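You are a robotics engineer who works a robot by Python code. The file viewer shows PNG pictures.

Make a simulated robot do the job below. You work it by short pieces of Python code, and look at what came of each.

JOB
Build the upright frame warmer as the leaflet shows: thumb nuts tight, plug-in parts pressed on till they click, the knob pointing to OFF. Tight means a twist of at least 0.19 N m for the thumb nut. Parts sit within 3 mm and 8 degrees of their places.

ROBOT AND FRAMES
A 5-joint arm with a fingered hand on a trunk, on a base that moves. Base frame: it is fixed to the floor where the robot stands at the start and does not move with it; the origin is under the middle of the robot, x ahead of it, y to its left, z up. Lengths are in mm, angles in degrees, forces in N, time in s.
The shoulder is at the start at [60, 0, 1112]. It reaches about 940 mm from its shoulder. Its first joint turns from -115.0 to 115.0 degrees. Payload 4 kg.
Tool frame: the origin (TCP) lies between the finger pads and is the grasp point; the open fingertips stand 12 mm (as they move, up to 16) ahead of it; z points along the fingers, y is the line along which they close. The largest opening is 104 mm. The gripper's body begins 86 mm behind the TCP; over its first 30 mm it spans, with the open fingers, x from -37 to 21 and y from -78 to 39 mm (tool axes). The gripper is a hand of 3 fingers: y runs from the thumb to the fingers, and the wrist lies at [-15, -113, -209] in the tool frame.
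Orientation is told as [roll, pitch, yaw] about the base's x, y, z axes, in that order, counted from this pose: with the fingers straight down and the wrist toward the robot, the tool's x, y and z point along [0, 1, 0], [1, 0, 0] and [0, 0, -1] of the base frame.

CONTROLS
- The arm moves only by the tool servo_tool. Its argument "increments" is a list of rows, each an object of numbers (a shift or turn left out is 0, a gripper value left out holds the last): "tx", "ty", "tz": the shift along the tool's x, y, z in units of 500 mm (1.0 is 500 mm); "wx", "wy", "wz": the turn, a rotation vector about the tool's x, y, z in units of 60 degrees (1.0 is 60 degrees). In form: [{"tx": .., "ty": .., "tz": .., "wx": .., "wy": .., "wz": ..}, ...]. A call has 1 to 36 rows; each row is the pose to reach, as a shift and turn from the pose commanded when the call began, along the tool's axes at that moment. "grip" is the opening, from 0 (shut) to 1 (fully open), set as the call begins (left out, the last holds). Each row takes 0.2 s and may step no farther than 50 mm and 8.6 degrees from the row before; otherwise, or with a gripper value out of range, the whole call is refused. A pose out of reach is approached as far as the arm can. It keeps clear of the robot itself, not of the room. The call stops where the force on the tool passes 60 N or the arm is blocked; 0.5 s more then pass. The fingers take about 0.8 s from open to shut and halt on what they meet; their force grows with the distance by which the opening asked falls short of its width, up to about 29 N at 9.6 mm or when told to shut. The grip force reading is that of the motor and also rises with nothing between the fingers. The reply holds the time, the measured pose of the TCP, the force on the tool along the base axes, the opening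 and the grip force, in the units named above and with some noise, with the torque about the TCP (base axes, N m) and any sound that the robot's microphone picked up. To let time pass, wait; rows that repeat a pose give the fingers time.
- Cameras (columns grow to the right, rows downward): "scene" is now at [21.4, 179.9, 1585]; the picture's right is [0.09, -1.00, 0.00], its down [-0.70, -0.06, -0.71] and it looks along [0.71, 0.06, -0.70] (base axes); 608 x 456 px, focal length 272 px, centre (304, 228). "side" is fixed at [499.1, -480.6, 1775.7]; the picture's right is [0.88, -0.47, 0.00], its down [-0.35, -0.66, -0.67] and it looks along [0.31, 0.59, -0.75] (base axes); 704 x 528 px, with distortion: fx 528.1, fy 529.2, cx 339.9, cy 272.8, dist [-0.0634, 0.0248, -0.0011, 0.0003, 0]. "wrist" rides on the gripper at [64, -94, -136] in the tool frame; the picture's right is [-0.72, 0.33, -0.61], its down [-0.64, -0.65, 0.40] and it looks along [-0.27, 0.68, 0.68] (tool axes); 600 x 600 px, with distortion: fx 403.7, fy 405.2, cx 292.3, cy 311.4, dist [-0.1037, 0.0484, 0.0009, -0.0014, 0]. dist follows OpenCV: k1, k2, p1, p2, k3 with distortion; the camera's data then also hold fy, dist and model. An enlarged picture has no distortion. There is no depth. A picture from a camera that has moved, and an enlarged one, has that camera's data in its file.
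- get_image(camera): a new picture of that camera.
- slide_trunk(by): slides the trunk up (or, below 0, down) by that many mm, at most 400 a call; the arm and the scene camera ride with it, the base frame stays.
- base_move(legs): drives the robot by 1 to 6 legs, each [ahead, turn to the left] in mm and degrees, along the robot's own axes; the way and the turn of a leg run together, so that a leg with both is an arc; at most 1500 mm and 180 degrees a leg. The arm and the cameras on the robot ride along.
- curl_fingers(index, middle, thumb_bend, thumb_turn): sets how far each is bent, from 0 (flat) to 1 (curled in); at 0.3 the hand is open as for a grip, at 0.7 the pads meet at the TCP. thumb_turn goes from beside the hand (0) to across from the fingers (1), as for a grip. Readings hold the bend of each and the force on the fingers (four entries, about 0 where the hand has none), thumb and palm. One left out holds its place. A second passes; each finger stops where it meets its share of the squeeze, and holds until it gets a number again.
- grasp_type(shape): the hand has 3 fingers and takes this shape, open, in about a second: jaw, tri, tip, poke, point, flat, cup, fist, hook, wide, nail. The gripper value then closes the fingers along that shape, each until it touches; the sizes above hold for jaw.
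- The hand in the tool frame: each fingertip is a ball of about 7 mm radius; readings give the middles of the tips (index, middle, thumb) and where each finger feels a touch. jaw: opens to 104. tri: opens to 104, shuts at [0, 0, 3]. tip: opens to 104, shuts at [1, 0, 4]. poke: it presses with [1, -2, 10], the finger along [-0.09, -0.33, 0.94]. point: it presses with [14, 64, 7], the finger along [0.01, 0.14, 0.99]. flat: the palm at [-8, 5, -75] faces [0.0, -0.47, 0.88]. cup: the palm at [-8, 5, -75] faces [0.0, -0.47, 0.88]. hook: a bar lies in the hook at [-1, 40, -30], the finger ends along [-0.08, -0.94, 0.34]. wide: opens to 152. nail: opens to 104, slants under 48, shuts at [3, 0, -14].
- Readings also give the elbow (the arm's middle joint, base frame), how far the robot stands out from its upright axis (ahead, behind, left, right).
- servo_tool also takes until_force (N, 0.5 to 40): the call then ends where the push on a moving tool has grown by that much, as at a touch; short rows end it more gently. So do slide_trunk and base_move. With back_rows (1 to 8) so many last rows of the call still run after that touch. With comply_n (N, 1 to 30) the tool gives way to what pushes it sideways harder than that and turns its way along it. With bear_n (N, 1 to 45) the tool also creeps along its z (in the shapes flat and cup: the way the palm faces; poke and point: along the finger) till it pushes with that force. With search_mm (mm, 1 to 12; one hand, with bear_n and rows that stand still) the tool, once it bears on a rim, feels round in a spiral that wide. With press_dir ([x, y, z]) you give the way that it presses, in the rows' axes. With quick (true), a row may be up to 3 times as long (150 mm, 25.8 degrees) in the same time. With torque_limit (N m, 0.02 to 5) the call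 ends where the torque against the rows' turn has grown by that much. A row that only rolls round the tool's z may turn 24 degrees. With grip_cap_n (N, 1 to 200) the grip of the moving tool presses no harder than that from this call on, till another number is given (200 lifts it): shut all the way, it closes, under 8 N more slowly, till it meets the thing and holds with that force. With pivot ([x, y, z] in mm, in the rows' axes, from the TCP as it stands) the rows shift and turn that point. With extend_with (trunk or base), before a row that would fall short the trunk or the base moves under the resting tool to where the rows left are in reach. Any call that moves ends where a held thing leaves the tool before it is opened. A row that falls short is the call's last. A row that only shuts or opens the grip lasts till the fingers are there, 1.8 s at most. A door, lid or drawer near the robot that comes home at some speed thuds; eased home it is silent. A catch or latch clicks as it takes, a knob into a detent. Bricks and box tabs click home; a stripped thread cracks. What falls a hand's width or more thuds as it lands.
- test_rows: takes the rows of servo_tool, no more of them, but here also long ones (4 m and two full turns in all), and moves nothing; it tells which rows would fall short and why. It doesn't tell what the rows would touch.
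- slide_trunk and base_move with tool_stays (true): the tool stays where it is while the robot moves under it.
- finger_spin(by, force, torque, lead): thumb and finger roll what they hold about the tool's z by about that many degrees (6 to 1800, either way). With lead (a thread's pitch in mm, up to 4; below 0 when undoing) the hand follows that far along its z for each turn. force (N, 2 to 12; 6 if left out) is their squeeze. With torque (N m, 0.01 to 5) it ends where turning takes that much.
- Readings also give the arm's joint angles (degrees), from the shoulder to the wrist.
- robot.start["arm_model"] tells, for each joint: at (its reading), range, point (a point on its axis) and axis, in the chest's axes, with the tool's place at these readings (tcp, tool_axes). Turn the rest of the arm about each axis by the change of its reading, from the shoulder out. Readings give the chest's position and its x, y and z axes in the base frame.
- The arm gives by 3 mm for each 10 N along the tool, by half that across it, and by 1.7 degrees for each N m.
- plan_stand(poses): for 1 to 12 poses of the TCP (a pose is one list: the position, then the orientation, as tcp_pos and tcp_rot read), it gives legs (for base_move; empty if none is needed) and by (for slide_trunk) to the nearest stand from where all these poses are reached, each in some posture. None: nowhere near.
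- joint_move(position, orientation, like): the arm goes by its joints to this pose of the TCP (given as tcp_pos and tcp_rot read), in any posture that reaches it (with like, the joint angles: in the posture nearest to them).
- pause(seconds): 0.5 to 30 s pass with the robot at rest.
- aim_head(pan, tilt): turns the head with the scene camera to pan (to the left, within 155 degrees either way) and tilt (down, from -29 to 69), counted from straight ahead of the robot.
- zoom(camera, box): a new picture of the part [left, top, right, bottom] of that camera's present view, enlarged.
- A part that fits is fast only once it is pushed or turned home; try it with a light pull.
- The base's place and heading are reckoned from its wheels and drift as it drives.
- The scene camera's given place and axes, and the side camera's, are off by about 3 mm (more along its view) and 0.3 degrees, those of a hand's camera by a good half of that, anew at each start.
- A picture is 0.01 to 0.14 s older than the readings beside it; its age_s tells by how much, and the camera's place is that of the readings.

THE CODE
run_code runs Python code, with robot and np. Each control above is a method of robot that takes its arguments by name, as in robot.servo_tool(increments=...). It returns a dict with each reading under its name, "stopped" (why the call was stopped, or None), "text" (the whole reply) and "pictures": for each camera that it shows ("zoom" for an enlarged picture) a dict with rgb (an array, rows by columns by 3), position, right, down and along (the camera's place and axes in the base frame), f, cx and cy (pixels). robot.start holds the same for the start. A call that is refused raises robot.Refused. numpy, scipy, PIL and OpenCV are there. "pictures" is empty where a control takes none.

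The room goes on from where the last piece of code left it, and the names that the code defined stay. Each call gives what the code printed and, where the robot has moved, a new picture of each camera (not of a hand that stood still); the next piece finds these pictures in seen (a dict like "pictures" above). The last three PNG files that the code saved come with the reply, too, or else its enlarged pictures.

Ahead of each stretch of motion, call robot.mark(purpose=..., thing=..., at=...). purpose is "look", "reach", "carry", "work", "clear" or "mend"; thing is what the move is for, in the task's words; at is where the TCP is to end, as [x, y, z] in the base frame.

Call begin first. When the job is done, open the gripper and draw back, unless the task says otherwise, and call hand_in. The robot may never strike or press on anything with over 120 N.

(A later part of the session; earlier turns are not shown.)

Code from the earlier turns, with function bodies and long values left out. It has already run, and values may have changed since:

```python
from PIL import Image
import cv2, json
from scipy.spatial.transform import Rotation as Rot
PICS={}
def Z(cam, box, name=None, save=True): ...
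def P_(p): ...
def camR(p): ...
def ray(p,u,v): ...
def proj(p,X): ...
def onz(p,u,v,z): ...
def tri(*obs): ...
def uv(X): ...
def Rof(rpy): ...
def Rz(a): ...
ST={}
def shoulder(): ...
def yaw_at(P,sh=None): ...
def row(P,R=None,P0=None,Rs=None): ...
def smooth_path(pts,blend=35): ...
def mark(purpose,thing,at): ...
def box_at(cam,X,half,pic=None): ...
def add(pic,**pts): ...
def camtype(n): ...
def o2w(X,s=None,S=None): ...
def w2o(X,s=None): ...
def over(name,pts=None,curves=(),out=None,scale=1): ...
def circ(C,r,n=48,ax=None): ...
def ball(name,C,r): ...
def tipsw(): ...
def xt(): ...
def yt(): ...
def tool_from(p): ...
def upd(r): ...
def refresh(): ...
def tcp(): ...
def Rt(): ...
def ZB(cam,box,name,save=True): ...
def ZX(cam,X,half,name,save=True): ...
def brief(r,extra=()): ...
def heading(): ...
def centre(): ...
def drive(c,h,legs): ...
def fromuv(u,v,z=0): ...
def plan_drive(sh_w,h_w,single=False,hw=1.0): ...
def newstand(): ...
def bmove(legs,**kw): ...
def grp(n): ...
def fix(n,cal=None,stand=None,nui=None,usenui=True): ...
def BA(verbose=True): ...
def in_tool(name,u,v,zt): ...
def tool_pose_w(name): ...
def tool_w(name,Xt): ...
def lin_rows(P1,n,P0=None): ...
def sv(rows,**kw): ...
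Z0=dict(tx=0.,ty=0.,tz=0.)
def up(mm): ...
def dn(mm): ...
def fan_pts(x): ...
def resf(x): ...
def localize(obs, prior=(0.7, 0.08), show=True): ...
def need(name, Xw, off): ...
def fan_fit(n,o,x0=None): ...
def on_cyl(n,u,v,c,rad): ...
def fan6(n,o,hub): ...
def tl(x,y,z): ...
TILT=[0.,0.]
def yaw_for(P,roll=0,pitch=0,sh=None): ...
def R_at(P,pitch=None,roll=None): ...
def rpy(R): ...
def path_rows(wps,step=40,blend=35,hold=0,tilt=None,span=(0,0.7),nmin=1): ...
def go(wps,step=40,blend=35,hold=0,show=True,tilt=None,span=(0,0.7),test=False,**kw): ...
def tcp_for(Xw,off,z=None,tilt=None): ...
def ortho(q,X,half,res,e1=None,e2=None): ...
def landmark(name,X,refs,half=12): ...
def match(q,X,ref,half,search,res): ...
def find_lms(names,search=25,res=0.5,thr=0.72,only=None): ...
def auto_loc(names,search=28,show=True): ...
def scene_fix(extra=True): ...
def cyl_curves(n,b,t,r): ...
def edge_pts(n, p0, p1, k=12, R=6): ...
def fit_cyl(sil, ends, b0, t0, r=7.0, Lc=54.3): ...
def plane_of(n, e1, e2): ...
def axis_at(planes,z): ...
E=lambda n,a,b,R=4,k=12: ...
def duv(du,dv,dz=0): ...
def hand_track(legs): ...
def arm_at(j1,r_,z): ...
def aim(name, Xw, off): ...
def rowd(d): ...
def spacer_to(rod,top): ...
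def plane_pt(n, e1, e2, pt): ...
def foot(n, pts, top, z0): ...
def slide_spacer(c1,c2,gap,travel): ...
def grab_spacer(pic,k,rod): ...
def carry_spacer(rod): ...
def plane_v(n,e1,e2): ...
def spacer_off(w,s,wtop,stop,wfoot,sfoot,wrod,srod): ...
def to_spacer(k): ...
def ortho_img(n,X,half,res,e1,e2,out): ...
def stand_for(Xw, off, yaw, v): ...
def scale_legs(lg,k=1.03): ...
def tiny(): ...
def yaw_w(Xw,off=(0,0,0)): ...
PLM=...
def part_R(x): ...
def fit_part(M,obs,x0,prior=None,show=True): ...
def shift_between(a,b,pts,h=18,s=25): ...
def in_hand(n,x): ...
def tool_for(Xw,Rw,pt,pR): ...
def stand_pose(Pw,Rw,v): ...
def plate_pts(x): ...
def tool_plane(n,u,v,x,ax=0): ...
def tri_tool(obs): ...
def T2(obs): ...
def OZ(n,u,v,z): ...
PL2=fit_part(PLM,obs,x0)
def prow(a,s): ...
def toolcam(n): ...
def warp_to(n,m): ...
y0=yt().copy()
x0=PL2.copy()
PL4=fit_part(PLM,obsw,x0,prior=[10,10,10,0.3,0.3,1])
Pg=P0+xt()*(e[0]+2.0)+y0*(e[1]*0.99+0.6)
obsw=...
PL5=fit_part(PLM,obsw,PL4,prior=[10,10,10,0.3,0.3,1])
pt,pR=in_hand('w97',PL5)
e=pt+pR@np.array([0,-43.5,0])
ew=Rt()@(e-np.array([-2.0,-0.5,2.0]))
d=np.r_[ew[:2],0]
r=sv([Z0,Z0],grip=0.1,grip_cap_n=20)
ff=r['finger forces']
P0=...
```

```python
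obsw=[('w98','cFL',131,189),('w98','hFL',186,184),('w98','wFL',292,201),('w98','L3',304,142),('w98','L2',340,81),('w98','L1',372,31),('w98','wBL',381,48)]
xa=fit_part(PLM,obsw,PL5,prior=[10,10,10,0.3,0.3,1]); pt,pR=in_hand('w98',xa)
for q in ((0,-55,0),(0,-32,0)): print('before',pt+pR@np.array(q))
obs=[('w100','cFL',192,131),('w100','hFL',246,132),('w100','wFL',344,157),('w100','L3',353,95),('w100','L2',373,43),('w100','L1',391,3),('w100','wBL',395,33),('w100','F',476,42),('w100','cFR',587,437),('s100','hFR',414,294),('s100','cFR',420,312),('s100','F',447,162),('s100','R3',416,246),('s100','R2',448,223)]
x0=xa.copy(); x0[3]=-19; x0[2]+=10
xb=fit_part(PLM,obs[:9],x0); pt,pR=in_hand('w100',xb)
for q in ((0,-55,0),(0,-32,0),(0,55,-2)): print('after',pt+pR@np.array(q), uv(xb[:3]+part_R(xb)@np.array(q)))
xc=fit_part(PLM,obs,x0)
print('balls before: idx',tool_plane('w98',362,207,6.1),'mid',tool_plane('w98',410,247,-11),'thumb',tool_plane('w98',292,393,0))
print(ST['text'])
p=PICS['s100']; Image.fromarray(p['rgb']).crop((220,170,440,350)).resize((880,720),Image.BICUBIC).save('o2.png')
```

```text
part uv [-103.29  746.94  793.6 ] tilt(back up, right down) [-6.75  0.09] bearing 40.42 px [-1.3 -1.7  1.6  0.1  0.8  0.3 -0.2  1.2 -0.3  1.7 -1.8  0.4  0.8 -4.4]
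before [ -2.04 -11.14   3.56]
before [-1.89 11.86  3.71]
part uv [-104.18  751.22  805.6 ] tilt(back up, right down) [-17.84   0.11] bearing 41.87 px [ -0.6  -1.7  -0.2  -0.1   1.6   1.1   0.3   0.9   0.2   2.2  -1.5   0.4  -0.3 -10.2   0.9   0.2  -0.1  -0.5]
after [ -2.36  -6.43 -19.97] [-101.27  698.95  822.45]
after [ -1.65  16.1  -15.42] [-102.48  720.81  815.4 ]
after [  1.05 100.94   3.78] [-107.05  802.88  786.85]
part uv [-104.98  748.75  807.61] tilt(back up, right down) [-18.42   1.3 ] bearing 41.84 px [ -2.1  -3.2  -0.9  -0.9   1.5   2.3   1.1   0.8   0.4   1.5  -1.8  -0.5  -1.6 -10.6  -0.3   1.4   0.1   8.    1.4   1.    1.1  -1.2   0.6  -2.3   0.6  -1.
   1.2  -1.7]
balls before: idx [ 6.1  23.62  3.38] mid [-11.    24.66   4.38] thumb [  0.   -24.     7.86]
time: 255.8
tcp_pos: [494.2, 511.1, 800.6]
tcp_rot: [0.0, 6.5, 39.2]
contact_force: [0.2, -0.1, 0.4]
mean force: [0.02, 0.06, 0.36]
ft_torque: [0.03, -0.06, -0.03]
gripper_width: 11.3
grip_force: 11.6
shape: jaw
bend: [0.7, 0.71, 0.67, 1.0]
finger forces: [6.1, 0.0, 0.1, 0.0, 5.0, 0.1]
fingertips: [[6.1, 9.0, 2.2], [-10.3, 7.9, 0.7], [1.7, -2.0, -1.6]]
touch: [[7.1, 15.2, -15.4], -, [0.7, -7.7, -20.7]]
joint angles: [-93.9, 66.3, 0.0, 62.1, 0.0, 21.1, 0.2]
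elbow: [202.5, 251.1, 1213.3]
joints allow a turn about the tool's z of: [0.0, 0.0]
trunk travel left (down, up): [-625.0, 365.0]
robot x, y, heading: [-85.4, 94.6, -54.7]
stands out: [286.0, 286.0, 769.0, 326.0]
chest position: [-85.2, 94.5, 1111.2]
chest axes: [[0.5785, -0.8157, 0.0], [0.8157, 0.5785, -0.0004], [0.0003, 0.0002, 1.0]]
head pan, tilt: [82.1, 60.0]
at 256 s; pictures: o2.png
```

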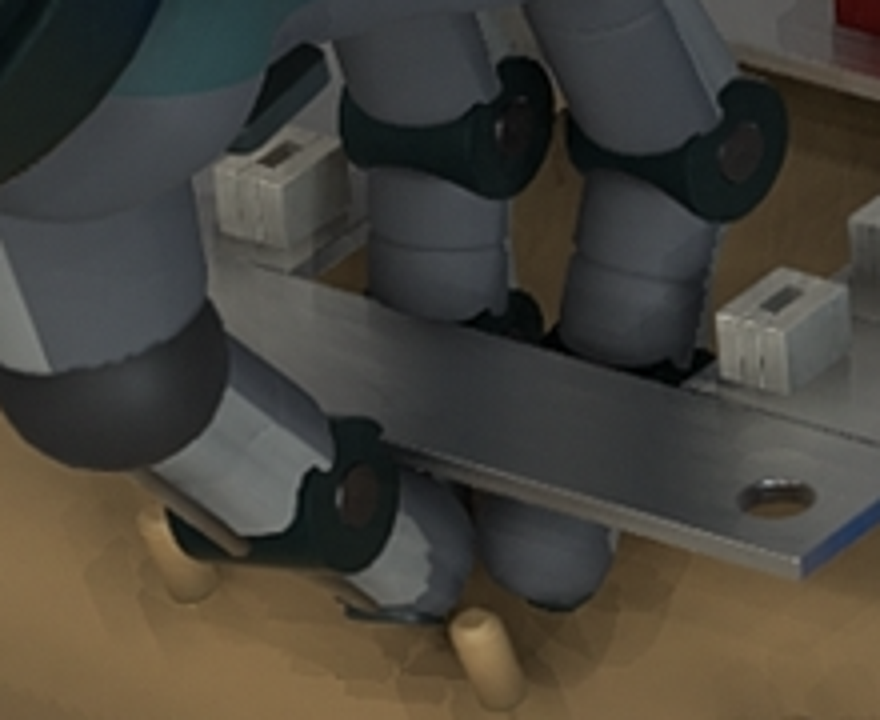

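```python
mark('mend','plate',tcp())
for g in (0.16,0.21,0.33):
    r=sv([Z0],grip=g,grip_cap_n=6)
ZB('wrist',[100,240,400,540],'w101'); ZX('side',o2w(tcp())+y0*20,58.7,'s101')
```

```text
t=256.5 P=[494.31 510.26 801.51] (read [493.9, 511.4, 800.5]) rot=[0.1, 6.5, 39.2] F=[0.0, 0.2, -1.6] T=[0.0, 0.01, 0.0] w=15.1 g=0.0 ff=[0.3, 0.0, 0.0, 0.0, 0.7, 0.1] tips=[[5.5, 11.2, 2.0], [-11.0, 10.3, 0.8], [-0.2, -4.8, -1.0]] stopped=None
   >> mean force: [0.09, -0.17, -0.6]
   >> touch: [[6.8, 15.1, -13.5], -, [0.6, -6.9, -18.5]]
t=257.4 P=[494.39 510.25 801.5 ] (read [494.0, 511.4, 800.5]) rot=[0.1, 6.5, 39.2] F=[0.1, 0.6, -0.8] T=[0.0, 0.01, 0.04] w=21.2 g=0.1 ff=[0.6, 0.1, 0.0, 0.0, 0.5, 0.0] tips=[[6.0, 14.6, 3.6], [-10.4, 12.1, 0.8], [0.9, -8.8, -1.6]] stopped=None
   >> mean force: [0.19, 0.22, -0.48]
   >> touch: [[6.9, 16.1, -9.3], -, [0.6, -6.7, -12.3]]
t=258.3 P=[493.61 510.15 803.58] (read [493.9, 511.5, 801.1]) rot=[0.1, 6.5, 39.2] F=[-0.5, -0.6, -0.1] T=[-0.05, -0.02, -0.02] w=36.3 g=0.0 ff=[0.2, 0.0, 0.0, 0.0, 0.1, 0.1] tips=[[6.1, 25.3, 4.0], [-10.7, 24.2, 4.9], [0.4, -24.5, 3.1]] stopped=None
   >> mean force: [0.07, -0.11, -0.28]
at 258 s; pictures: scene, wrist, side, w101.png, s101.png
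```

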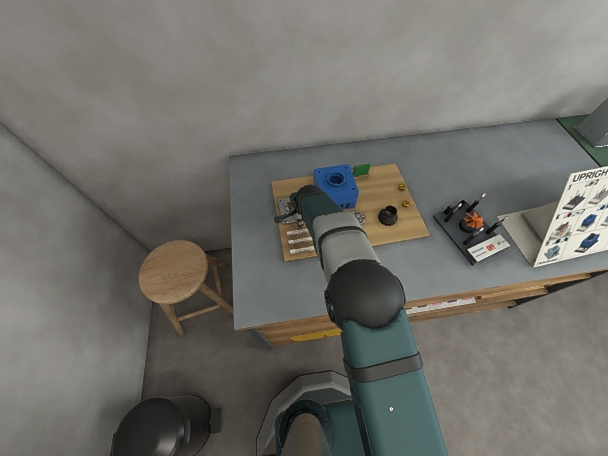

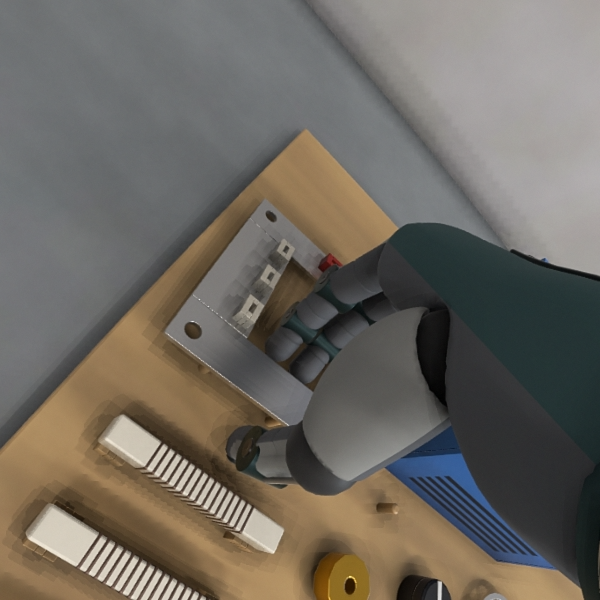

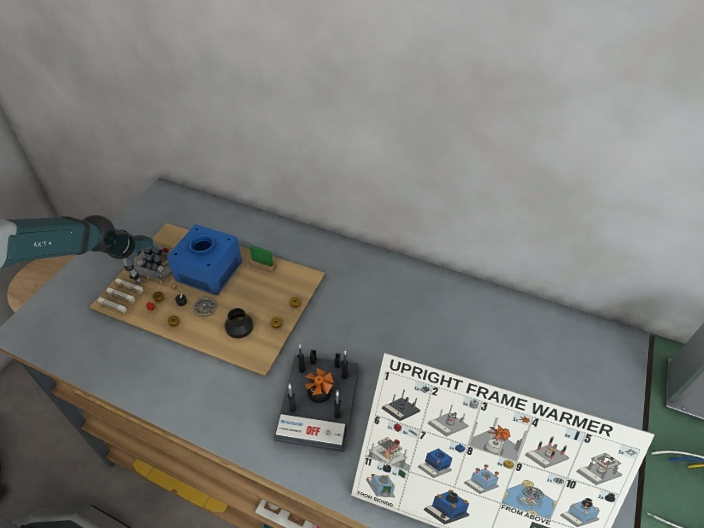

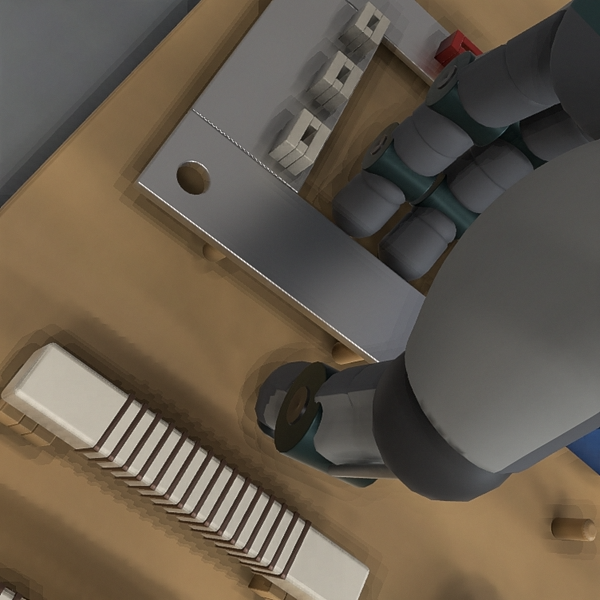

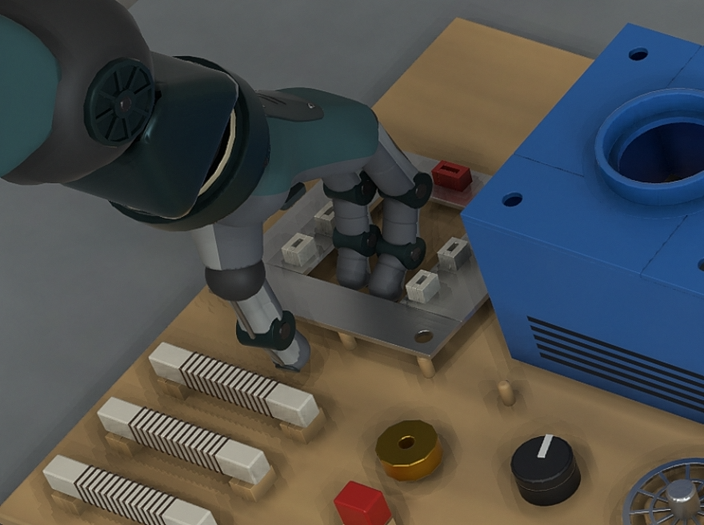

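```python
obsw=[('w101','cFL',138,182),('w101','hFL',193,177),('w101','wFL',299,192),('w101','L3',310,134),('w101','L2',344,73),('w101','L1',373,21),('w101','wBL',383,39),('w101','F',465,46)]
PL6=fit_part(PLM,obsw,PL5,prior=[10,10,3,0.2,0.2,2]); pt,pR=in_hand('w101',PL6)
print('front edge v',uv(PL6[:3]+part_R(PL6)@np.array([0,-55,0])))
S=tcp()+Rt()@(pt+pR@np.array([0,47.9+5.5+3,5.5]))   # where the middle between the finger balls is to land (odometry)
Rg=R_at(tcp()+y0*45,pitch=-2,roll=0); Pg=S-Rg@np.array([-2.7,53,4.0]); print(Pg)
mark('reach','plate',Pg)
P0=tcp()
go([P0+[0,0,18]+y0*2,np.r_[Pg[:2],830]],step=14,blend=10,tilt=[0,-2],span=(0.25,1))
r=upd(robot.grasp_type(shape='wide'))
go([np.r_[Pg[:2],815]],step=5,hold=2,grip=0.83)
r=upd(robot.curl_fingers(index=0.35,middle=0.35)); brief(r,['bend'])
ZB('wrist',[50,230,410,590],'w102'); ZB('wrist',[255,270,355,370],'w103'); ZX('side',o2w(tcp()),58.7,'s102')
```

```text
part uv [-105.59  748.6   795.83] tilt(back up, right down) [-6.75  0.13] bearing 41.98 px [-0.1 -0.4  2.   0.3  0.2  0.3 -0.9  0.1 -1.2 -0.  -1.5 -0.1 -0.3 -6.2  3.8  4. ]
front edge v [-102.45  694.07  802.29]
[529.65 544.43 796.81]
t=260.0 P=[529.8  544.36 829.2 ] (read [529.9, 545.2, 828.7]) rot=[0.2, -2.1, 39.3] F=[0.1, 0.4, 0.5] T=[0.0, 0.01, 0.01] w=36.2 g=0.1 ff=[0.0, 0.0, 0.1, 0.1, 0.0, 0.1] tips=[[6.6, 23.8, 3.4], [-10.7, 24.2, 4.9], [0.4, -24.5, 3.1]] stopped=None
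   err [ 0.15 -0.07 -0.8 ]
t=262.5 P=[529.51 545.11 814.55] (read [528.6, 546.0, 815.2]) rot=[0.0, -1.9, 39.7] F=[0.4, 0.2, 0.2] T=[-0.01, -0.03, 0.0] w=125.0 g=0.1 ff=[0.0, 0.0, 0.0, 0.0, 0.0, 0.0] tips=[[6.3, 70.2, -4.2], [-10.6, 71.4, -3.6], [-0.4, -70.0, -4.3]] stopped=None
   >> mean force: [0.11, -0.11, -0.03]
   err [-0.14  0.68 -0.45]
t=263.7 P=[529.51 545.11 814.65] (read [528.5, 546.0, 815.2]) rot=[0.0, -1.9, 39.7] F=[0.3, 0.3, 0.3] T=[-0.05, 0.01, -0.01] w=114.4 g=0.0 ff=[0.0, 0.0, 0.0, 0.0, 0.0, 0.1] tips=[[6.2, 58.0, 1.7], [-11.0, 59.2, 1.4], [-0.4, -70.0, -4.3]] stopped=None bend=[0.32, 0.3, 0.0, 1.0]
   >> mean force: [0.04, -0.14, -0.16]
at 264 s; pictures: scene, wrist, side, w102.png, w103.png, s102.png
```

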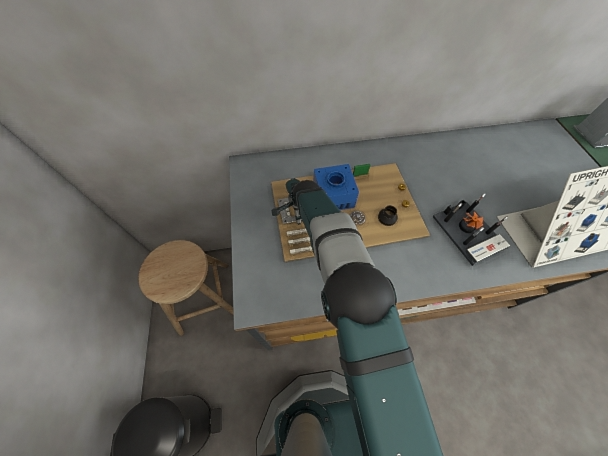

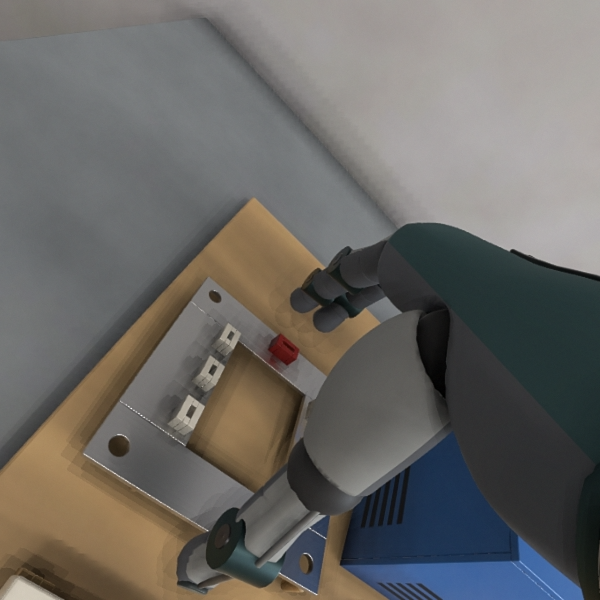

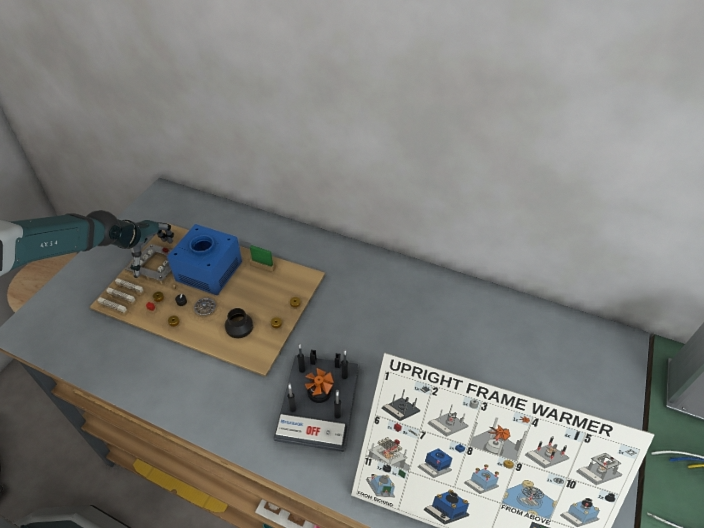

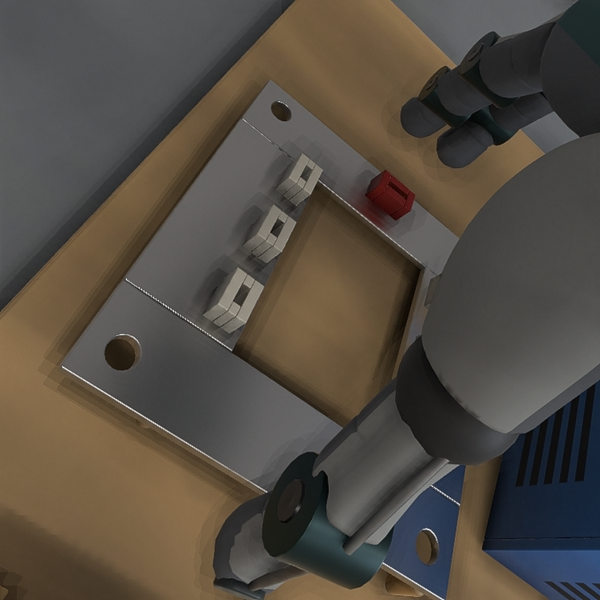

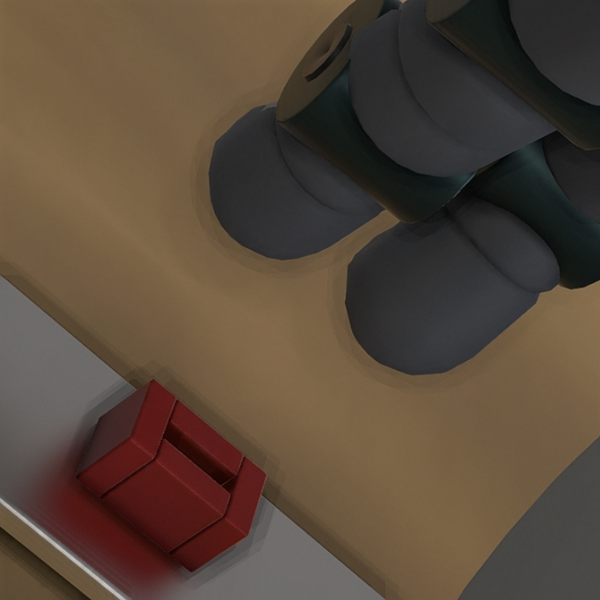

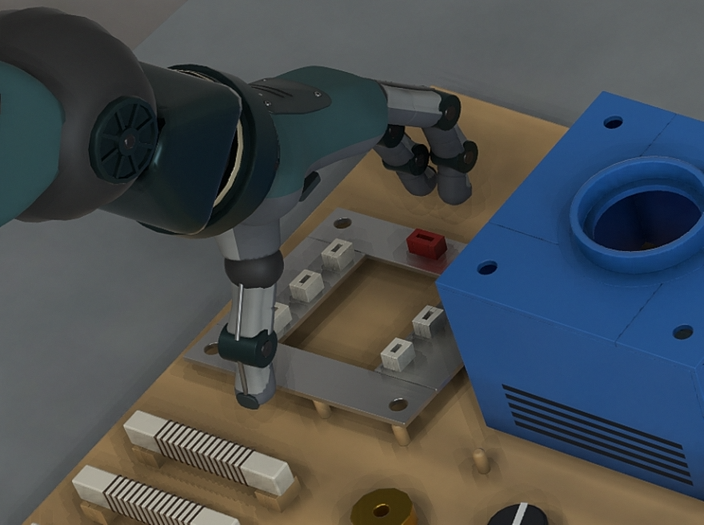

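```python
obsw=[('w102','cFL',62,367),('w102','hFL',122,352),('w102','wFL',234,350),('w102','wBL',316,181),('w102','wBR',421,266),('w102','cBL',270,80),('w102','hBL',281,111),('w102','hFR',427,547),('w102','L3',243,293),('w102','L2',277,227),('w102','L1',307,173),('w102','F',396,191),
      ('w103',(-7.2,39.7,7.7),133,437),('w103',(-7.2,47.9,7.7),153,380),('w103',(7.2,47.9,7.7),266,475),('w103',(7.2,39.7,7.7),248,536)]
PL7=fit_part(PLM,obsw,PL6,prior=[10,10,5,0.3,0.3,2]); pt,pR=in_hand('w102',PL7)
for q in ((0,47.9,7.7),(0,55,0),(0,-55,0)): print(q,pt+pR@np.array(q))
for nm,u,v,x,z in (('idx',285,181,6.2,1.7),('mid',425,295,-11,1.4)): print(nm,tool_plane('w103',u,v,x),tool_plane('w103',u,v,z,2))
print(tri_tool([('w103',285,181),('s102',420,182)]),tri_tool([('w103',425,295),('s102',455,189)]))
print('thumb IP',tool_plane('w102',289,500,9),tool_plane('s102',267,351,-8.5),'nail',tool_plane('s102',248,401,0),tool_plane('w102',240,588,0))
```

```text
part uv [-105.39  748.45  794.77] tilt(back up, right down) [-6.74  0.09] bearing 41.29 px [-1.  -1.1  2.  -0.4 -0.7  1.1  3.  -1.3  5.2  0.3  0.8 -2.1  0.8 -0.5  1.1 -1.2 -0.5  1.4  0.9  0.6 -0.3  0.2  1.7 -0.7 -3.9  0.9 -0.9 -1.8  0.9  0.5 -0.2
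  1. ]
(0, 47.9, 7.7) [-4.64 43.8  19.38]
(0, 55, 0) [-4.55 49.65 28.07]
(0, -55, 0) [ -5.91 -59.07  11.39]
idx [ 6.2  56.89  2.77] [ 6.64 55.72  1.7 ]
mid [-11.    58.06   2.64] [-10.33  56.7    1.4 ]
(array([ 6.1, 56.2,  3. ]), [np.float64(0.7), np.float64(0.7)]) (array([-11.1,  57.6,   2.9]), [np.float64(0.5), np.float64(0.5)])
thumb IP [  9.   -67.33 -26.03] [ -8.5  -66.31 -21.56] nail [  0.   -78.88   0.04] [ -0.   -78.43  -3.64]
at 264 s; pictures: none, as the robot has not moved
```

```python
piv=np.array([-2.5,57,3.0]); wv=np.array([0.9,0,0.])
def prow(a,d):
    Rr=Rot.from_rotvec(np.radians(wv*a)).as_matrix(); t=piv-Rr@piv+Rt().T@np.array(d,float)
    return dict(tx=float(t[0]/500),ty=float(t[1]/500),tz=float(t[2]/500),wx=float(wv[0]*a/60),wy=0.0,wz=0.0)
y0=yt().copy(); y0[2]=0; d=-y0*3-xt()*2.1; d[2]=0
r=sv([prow(0.5,d*0.6+[0,0,-3]),prow(1,d+[0,0,-7])]+[prow(1,d+[0,0,-z]) for z in (11,14,16,18,19.5,21,22.5)],until_force=2.0); TILT[:]=[0,-1.1]
ZB('wrist',[255,270,355,370],'w104'); ZB('wrist',[50,230,410,590],'w105')
```

```text
t=265.6 P=[529.77 540.73 800.05] (read [529.7, 541.8, 800.6]) rot=[-0.1, -1.3, 39.5] F=[0.7, -0.4, 1.6] T=[0.08, -0.13, 0.01] w=108.3 g=1.2 ff=[0.5, 1.7, 0.0, 0.0, 0.0, 0.0] tips=[[7.0, 53.6, 3.9], [-11.0, 53.4, 3.5], [-0.4, -70.0, -4.3]] stopped=stopped in row 7: the force on the tool changed by as much as was asked; the commanded pose now lies on the row's line, as far along as the tool got
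   >> touch: [[5.6, 48.7, 6.3], [-12.0, 51.9, 11.3], -]
   >> stopped in row 7: the force on the tool changed by as much as was asked; the commanded pose now lies on the row's line, as far along as the tool got
at 266 s; pictures: scene, wrist, side, w104.png, w105.png
```

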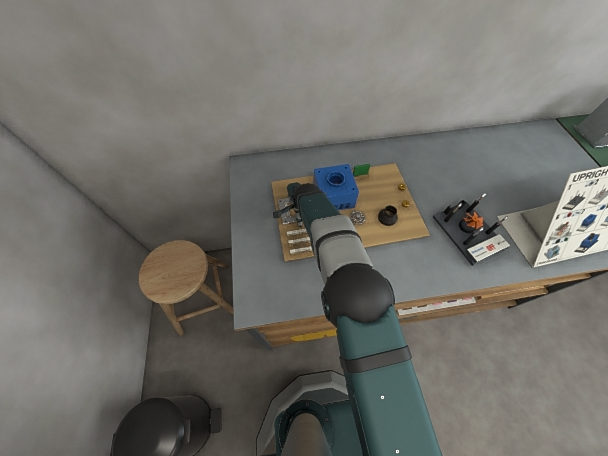

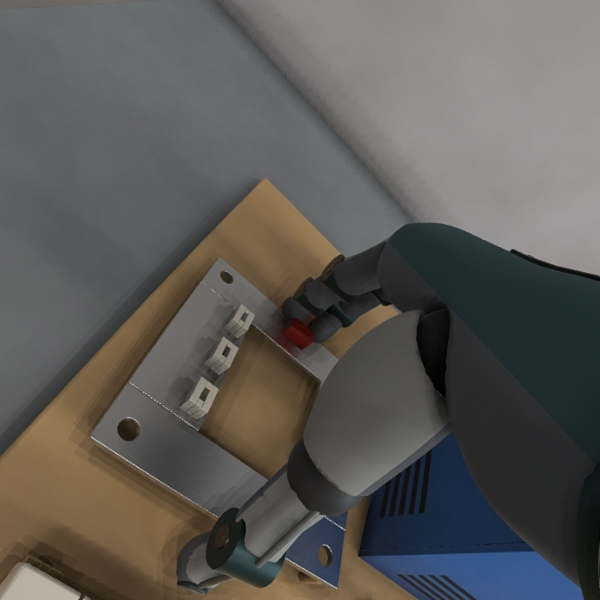

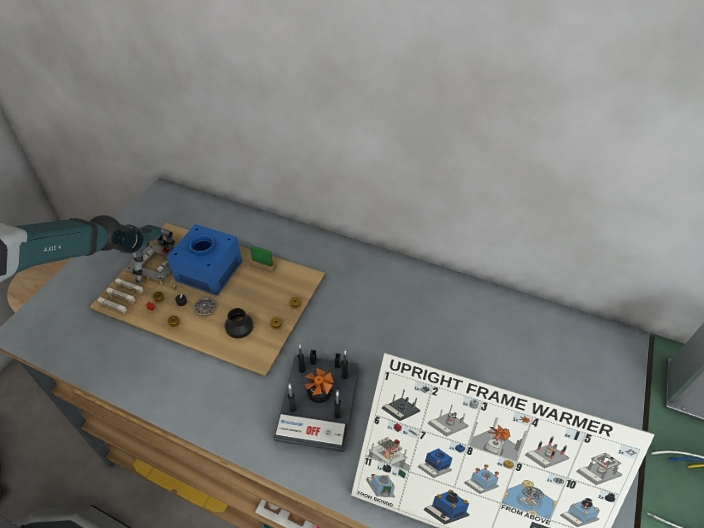

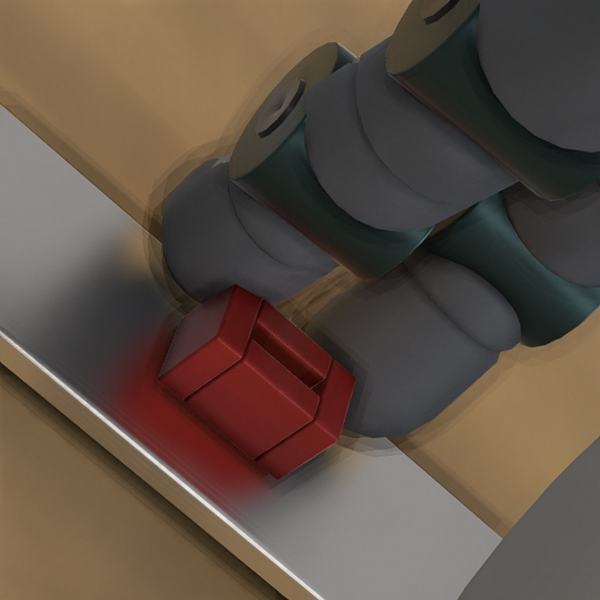

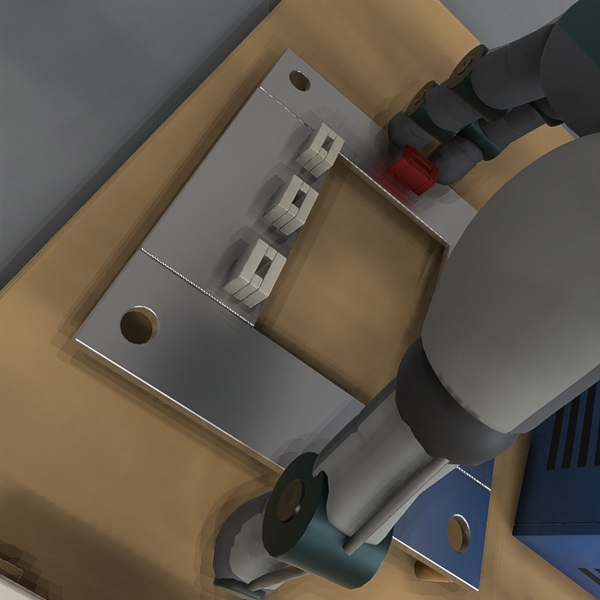

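```python
r=sv([rowd([0,0,-0.9])],grip_cap_n=7)
r=upd(robot.curl_fingers(thumb_bend=0.45)); brief(r,['bend'])
r=upd(robot.pause(seconds=0.8)); brief(r,['bend'])
ZB('wrist',[255,270,355,370],'w106'); ZB('wrist',[50,230,410,590],'w107'); ZX('side',o2w(tcp()),58.7,'s107')
```

```text
t=266.3 P=[529.72 540.93 799.91] (read [529.6, 541.9, 800.3]) rot=[-0.2, -1.2, 39.5] F=[0.7, -0.2, 0.2] T=[0.03, -0.05, 0.03] w=108.9 g=0.8 ff=[0.2, 1.3, 0.1, 0.0, 0.0, 0.0] tips=[[5.9, 53.0, 2.8], [-11.0, 53.4, 3.5], [-0.4, -70.0, -4.3]] stopped=None
   >> touch: [-, [-11.1, 50.7, 10.4], -]
t=267.6 P=[529.79 541.56 800.22] (read [529.1, 541.7, 800.6]) rot=[-0.2, -1.1, 39.5] F=[-0.9, 1.5, 3.3] T=[-0.08, 0.02, -0.04] w=102.1 g=4.7 ff=[1.6, 3.7, 0.0, 0.0, 4.4, 0.0] tips=[[6.3, 54.5, 4.0], [-11.7, 53.4, 2.2], [-10.0, -62.0, -1.4]] stopped=None bend=[0.34, 0.35, 0.3, 1.0]
   >> mean force: [-0.07, 0.29, 2.42]
   >> touch: [[5.8, 48.6, 2.8], [-13.2, 51.7, 8.7], [-8.9, -54.7, -3.7]]
t=268.4 P=[529.53 541.77 800.17] (read [528.8, 542.0, 800.6]) rot=[-0.2, -1.1, 39.5] F=[-0.9, 1.3, 4.0] T=[-0.03, -0.01, -0.01] w=102.1 g=4.8 ff=[1.7, 3.9, 0.2, 0.0, 4.5, 0.1] tips=[[6.3, 54.5, 4.0], [-11.7, 53.4, 2.2], [-10.0, -62.0, -1.4]] stopped=None bend=[0.34, 0.35, 0.3, 1.0]
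   >> mean force: [-0.26, 0.56, 3.27]
   >> touch: [[5.9, 49.4, 3.7], [-12.4, 52.2, 9.0], [-8.8, -54.9, -4.1]]
at 268 s; pictures: scene, wrist, side, w106.png, w107.png, s107.png
```

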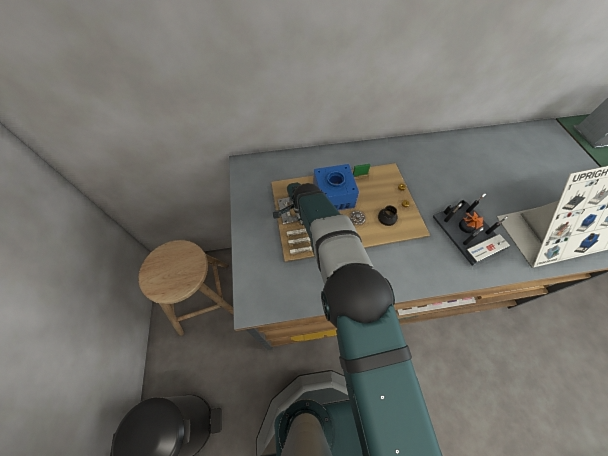

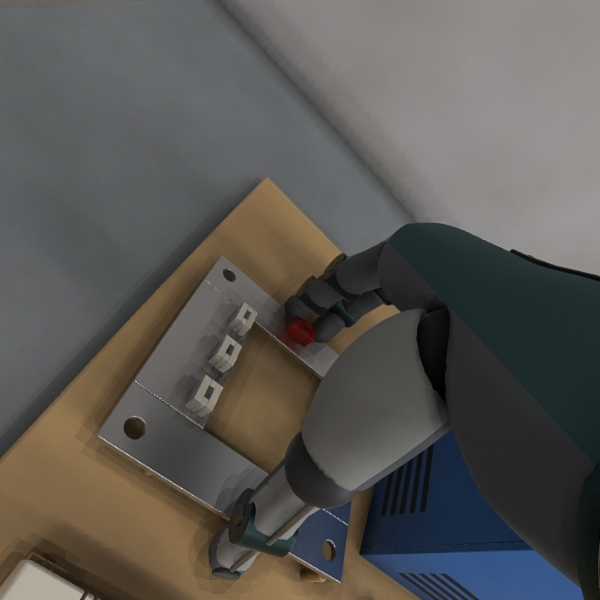

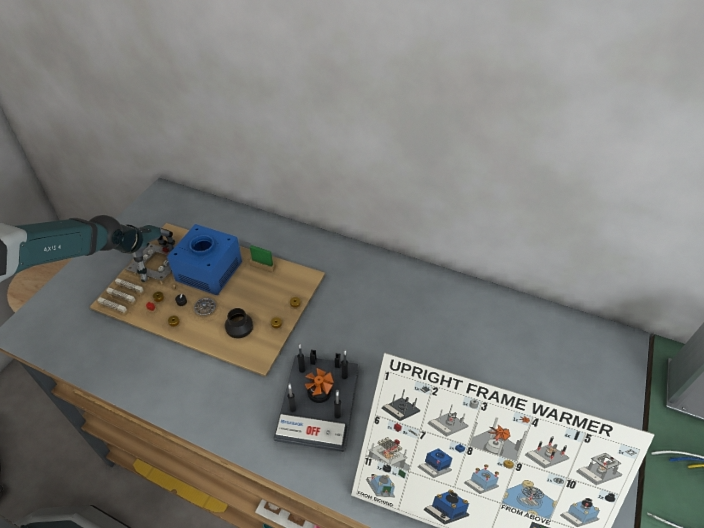

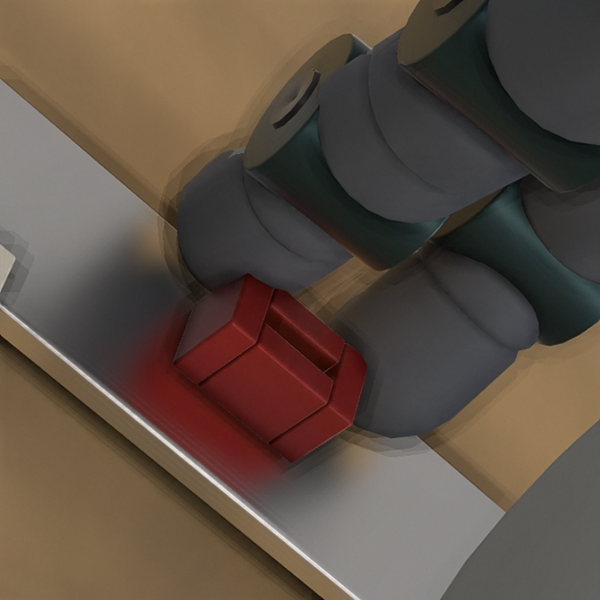

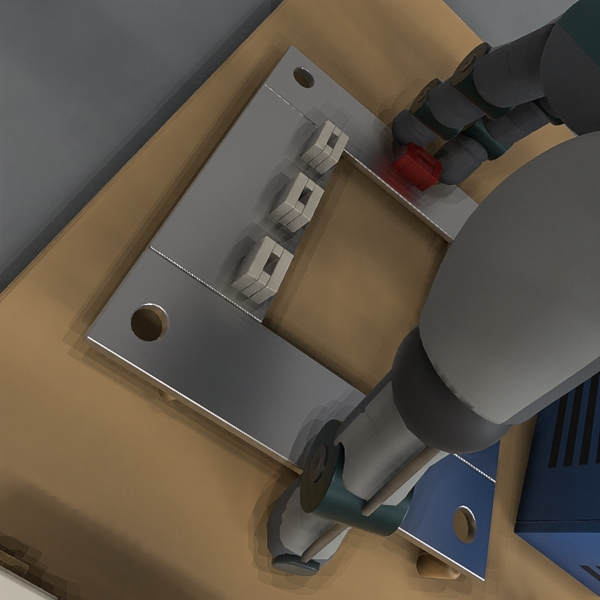

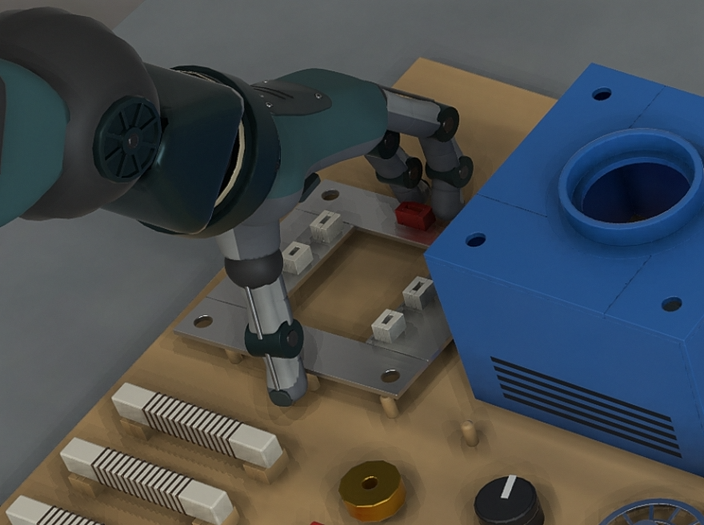

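```python
r=sv([Z0],grip_cap_n=11)
r=upd(robot.curl_fingers(thumb_bend=0.45)); brief(r,['bend'])
ff=r['finger forces']
ZB('wrist',[50,230,410,590],'w108',False)
if ff[4]>4 and ff[0]>1 and r['fingertips'][0][1]>50 and r['fingertips'][1][1]>50:
    P0=tcp(); mark('carry','plate',P0+[0,0,120])
    r=sv([rowd([0,0,z]) for z in (1,2.5,4.5,6.5,8.5,10,10,10)])
ZB('wrist',[255,270,355,370],'w109'); ZB('wrist',[50,230,410,590],'w110'); ZX('side',o2w(tcp()),58.7,'s110')
```

```text
t=268.9 P=[529.63 541.88 800.27] (read [528.9, 542.0, 800.6]) rot=[-0.2, -1.1, 39.5] F=[-0.1, 1.6, 2.3] T=[0.0, 0.01, -0.03] w=101.7 g=5.9 ff=[2.9, 3.3, 0.0, 0.1, 5.0, 0.0] tips=[[6.1, 53.5, 4.1], [-11.7, 53.4, 2.2], [-10.0, -62.0, -1.4]] stopped=None
   >> mean force: [-0.23, 0.79, 2.9]
   >> touch: [[6.7, 49.0, 2.9], [-13.8, 52.5, 8.1], [-8.5, -54.2, -3.7]]
t=269.9 P=[529.36 541.39 799.8 ] (read [528.7, 541.6, 800.2]) rot=[-0.2, -1.1, 39.5] F=[0.0, -1.6, 2.2] T=[-0.03, -0.03, -0.02] w=100.7 g=5.8 ff=[3.0, 3.1, 0.0, 0.0, 6.2, 0.0] tips=[[5.8, 54.1, 3.6], [-11.7, 53.4, 2.2], [-8.4, -61.0, -0.6]] stopped=None bend=[0.35, 0.35, 0.35, 0.98]
   >> mean force: [0.52, 0.26, 2.64]
   >> touch: [[6.2, 48.6, 2.0], [-14.2, 52.4, 8.4], [-6.4, -55.5, -3.6]]
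t=271.6 P=[529.44 541.01 807.97] (read [529.8, 541.9, 808.7]) rot=[-0.2, -1.1, 39.5] F=[-0.1, 0.5, -1.7] T=[-0.01, 0.05, -0.02] w=100.3 g=5.3 ff=[3.0, 2.4, 0.1, 0.0, 5.4, 0.0] tips=[[5.8, 54.1, 3.6], [-12.1, 55.0, 3.2], [-8.4, -61.0, -0.6]] stopped=None
   >> mean force: [-0.34, 0.08, -1.4]
   >> touch: [[5.0, 48.4, 3.1], [-14.2, 52.8, 8.9], [-7.3, -54.2, -2.6]]
at 272 s; pictures: scene, wrist, side, w109.png, w110.png, s110.png
```

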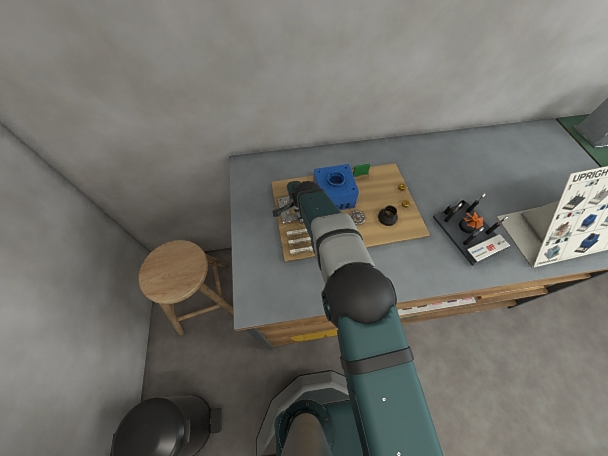

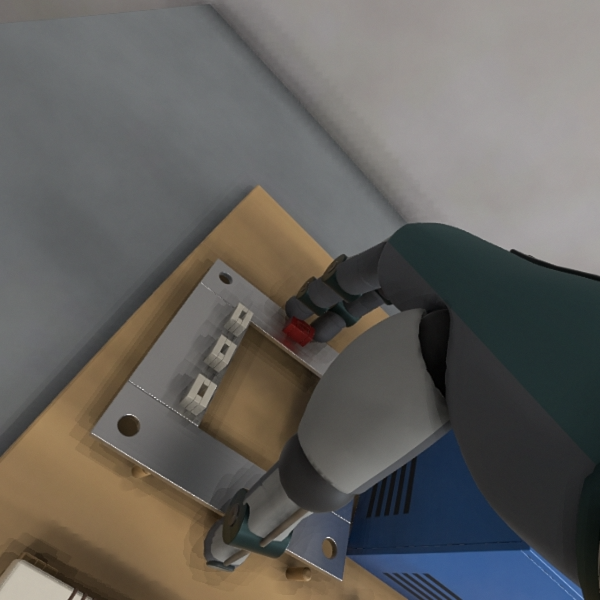

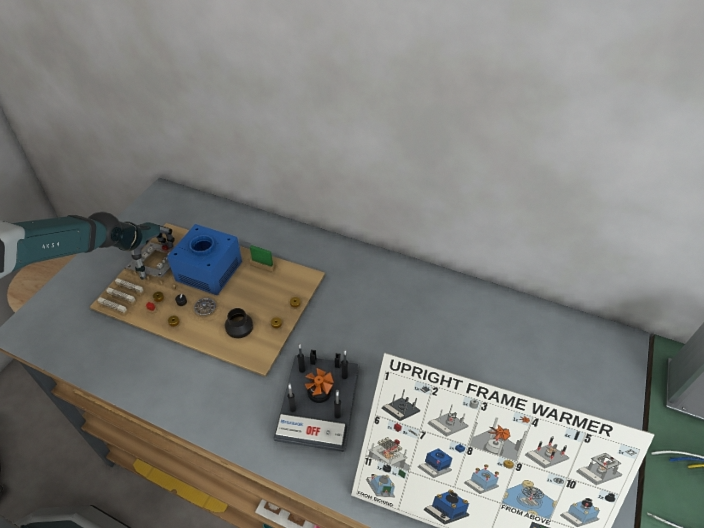

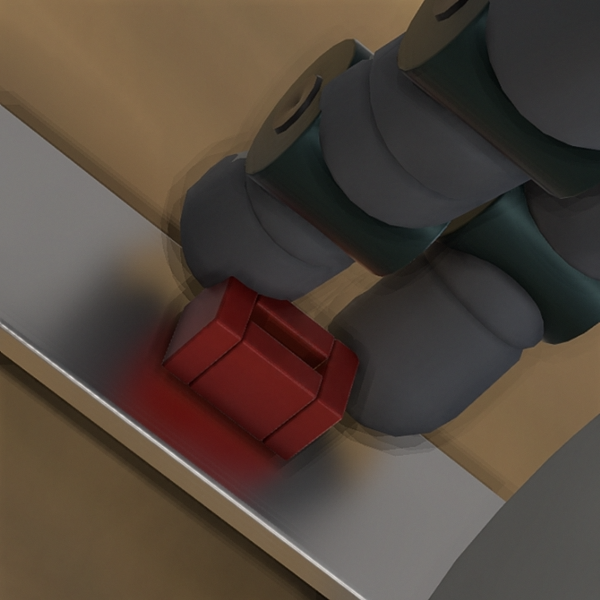

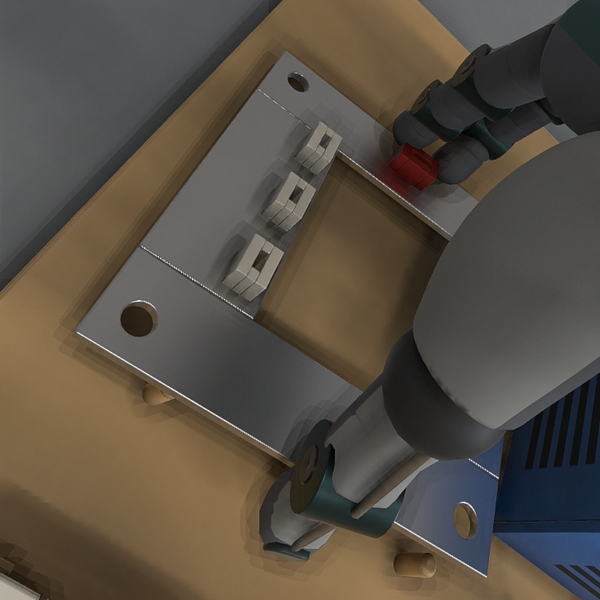

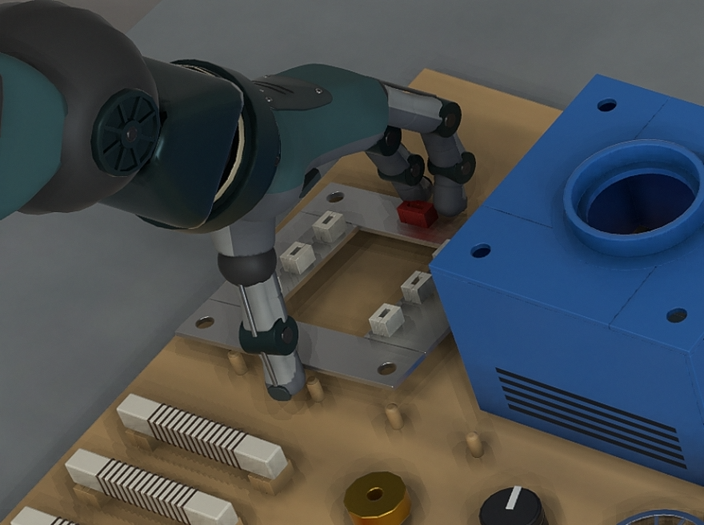

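```python
r=upd(robot.pause(seconds=2.5)); brief(r)
ZB('wrist',[50,230,410,590],'w111',False); ZB('wrist',[255,270,355,370],'w112',False)
def flow(a,b,pts,h=14):
    A=cv2.cvtColor(PICS[a]['rgb'],cv2.COLOR_RGB2GRAY).astype(np.float32); B=cv2.cvtColor(PICS[b]['rgb'],cv2.COLOR_RGB2GRAY).astype(np.float32); out=[]
    for u,v in pts:
        u,v=int(round(u)),int(round(v)); T=A[v-h:v+h+1,u-h:u+h+1]; x0,y0_=max(u-h-12,0),max(v-h-12,0); S=B[y0_:v+h+13,x0:u+h+13]
        m=cv2.matchTemplate(S,T,cv2.TM_CCOEFF_NORMED); j,i=np.unravel_index(m.argmax(),m.shape)
        di=dj=0
        if 0<i<m.shape[1]-1: di=0.5*(m[j,i-1]-m[j,i+1])/(m[j,i-1]-2*m[j,i]+m[j,i+1])
        if 0<j<m.shape[0]-1: dj=0.5*(m[j-1,i]-m[j+1,i])/(m[j-1,i]-2*m[j,i]+m[j+1,i])
        out.append([x0+i+di+h-u,y0_+j+dj+h-v,m.max()])
    return np.array(out)
PTS110=[(139,318),(298,82),(260,258),(296,194),(326,141),(420,163),(465,520)]
print(flow('w110','w111',PTS110).round(2))
obsw=[('w110','cFL',77,332),('w110','hFL',139,318),('w110','wFL',253,317),('w110','wBL',337,150),('w110','cBL',283,51),('w110','hBL',298,82),('w110','hFR',465,520),('w110','cFR',486,576),('w110','L3',260,258),('w110','L2',296,194),('w110','L1',326,141),
      ('w109',(-7.2,39.7,7.7),215,333),('w109',(-7.2,47.9,7.7),231,277),('w109',(7.2,47.9,7.7),359,359),('w109',(7.2,39.7,7.7),344,419)]
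x0=PL7.copy(); x0[2]+=8
PL8=fit_part(PLM,obsw,x0); PH_t,PH_R=in_hand('w110',PL8); print(PH_t,PH_R)
obss=[('s110','hFL',205,322),('s110','hFR',386,368),('s110','hBL',336,196),('s110','cFL',177,332),('s110','cFR',393,386),('s110','cBL',332,181),('s110','wBL',359,226),('s110','L1',330,221),('s110','L2',298,252),('s110','R3',386,314),('s110','R2',418,282),('s110','F',418,208)]
fit_part(PLM,obss,PL8,prior=[20,20,2,20,20,20]); fit_part(PLM,obsw+obss,PL8)
```

```text
t=274.1 P=[529.42 541.09 807.85] (read [529.7, 541.9, 808.5]) rot=[-0.2, -1.1, 39.5] F=[0.1, -0.2, -1.9] T=[-0.01, -0.01, 0.0] w=100.3 g=5.1 ff=[3.1, 2.5, 0.0, 0.0, 5.4, 0.1] tips=[[5.8, 54.1, 3.6], [-12.1, 55.0, 3.2], [-8.4, -61.0, -0.6]] stopped=None
   >> mean force: [0.04, 0.0, -1.73]
   >> touch: [[4.9, 48.6, 3.0], [-14.2, 52.7, 8.7], [-6.5, -53.5, -3.1]]
[[-0.07  0.07  1.  ]
 [-0.05  0.05  1.  ]
 [-0.07 -0.03  1.  ]
 [-0.05  0.    1.  ]
 [-0.03  0.01  0.99]
 [-0.02 -0.    0.99]
 [ 0.01  0.    1.  ]]
part uv [-104.89  750.47  800.59] tilt(back up, right down) [-6.47 -4.28] bearing 41.01 px [ -1.8  -1.4   1.   -0.4   0.5   1.8   2.1   0.7   3.5   0.3   0.6   1.    0.2  -1.4   1.3   0.4   0.2   2.4  -0.1   1.1  -1.2   1.1  -2.4 -10.7   4.2 -13.1
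   0.4   1.8  -3.1   2.2]
[-2.69  0.5   7.4 ] [[-1.    0.01  0.07]
 [ 0.02  0.99  0.13]
 [-0.07  0.13 -0.99]]
part uv [-107.7   749.86  800.14] tilt(back up, right down) [-6.66 -3.72] bearing 41.26 px [ 1.2  0.4  1.7  0.8  1.1  1.4 -1.7 -1.2  0.1  0.9  0.5  0.8  0.5 -0.4 -0.4 -0.4 -0.7 -0.3 -0.4 -0.3 -0.5 -0.9 -1.2 -0.8]
part uv [-105.59  749.06  802.3 ] tilt(back up, right down) [-6.94 -3.65] bearing 41.05 px [ -5.8  -0.5  -1.6   0.3  -0.4   2.8   1.5  -0.1   2.4  -1.9  -0.4  -0.8   1.4   3.    2.9   5.8  -0.2   2.4  -0.4   0.3  -1.4  -0.1  -2.9 -12.    3.4 -14.7
  -0.3   1.9  -3.4   2.6   2.2  -1.2   2.8   0.    3.1   0.6  -0.8  -2.9   1.1   0.1   2.6  -0.    2.4  -1.1   1.5  -1.3   1.   -1.5   1.   -1.1   1.2  -1.5
   1.   -1.3]
at 274 s; pictures: scene, wrist, side, 684_zoom.png, 685_zoom.png
```

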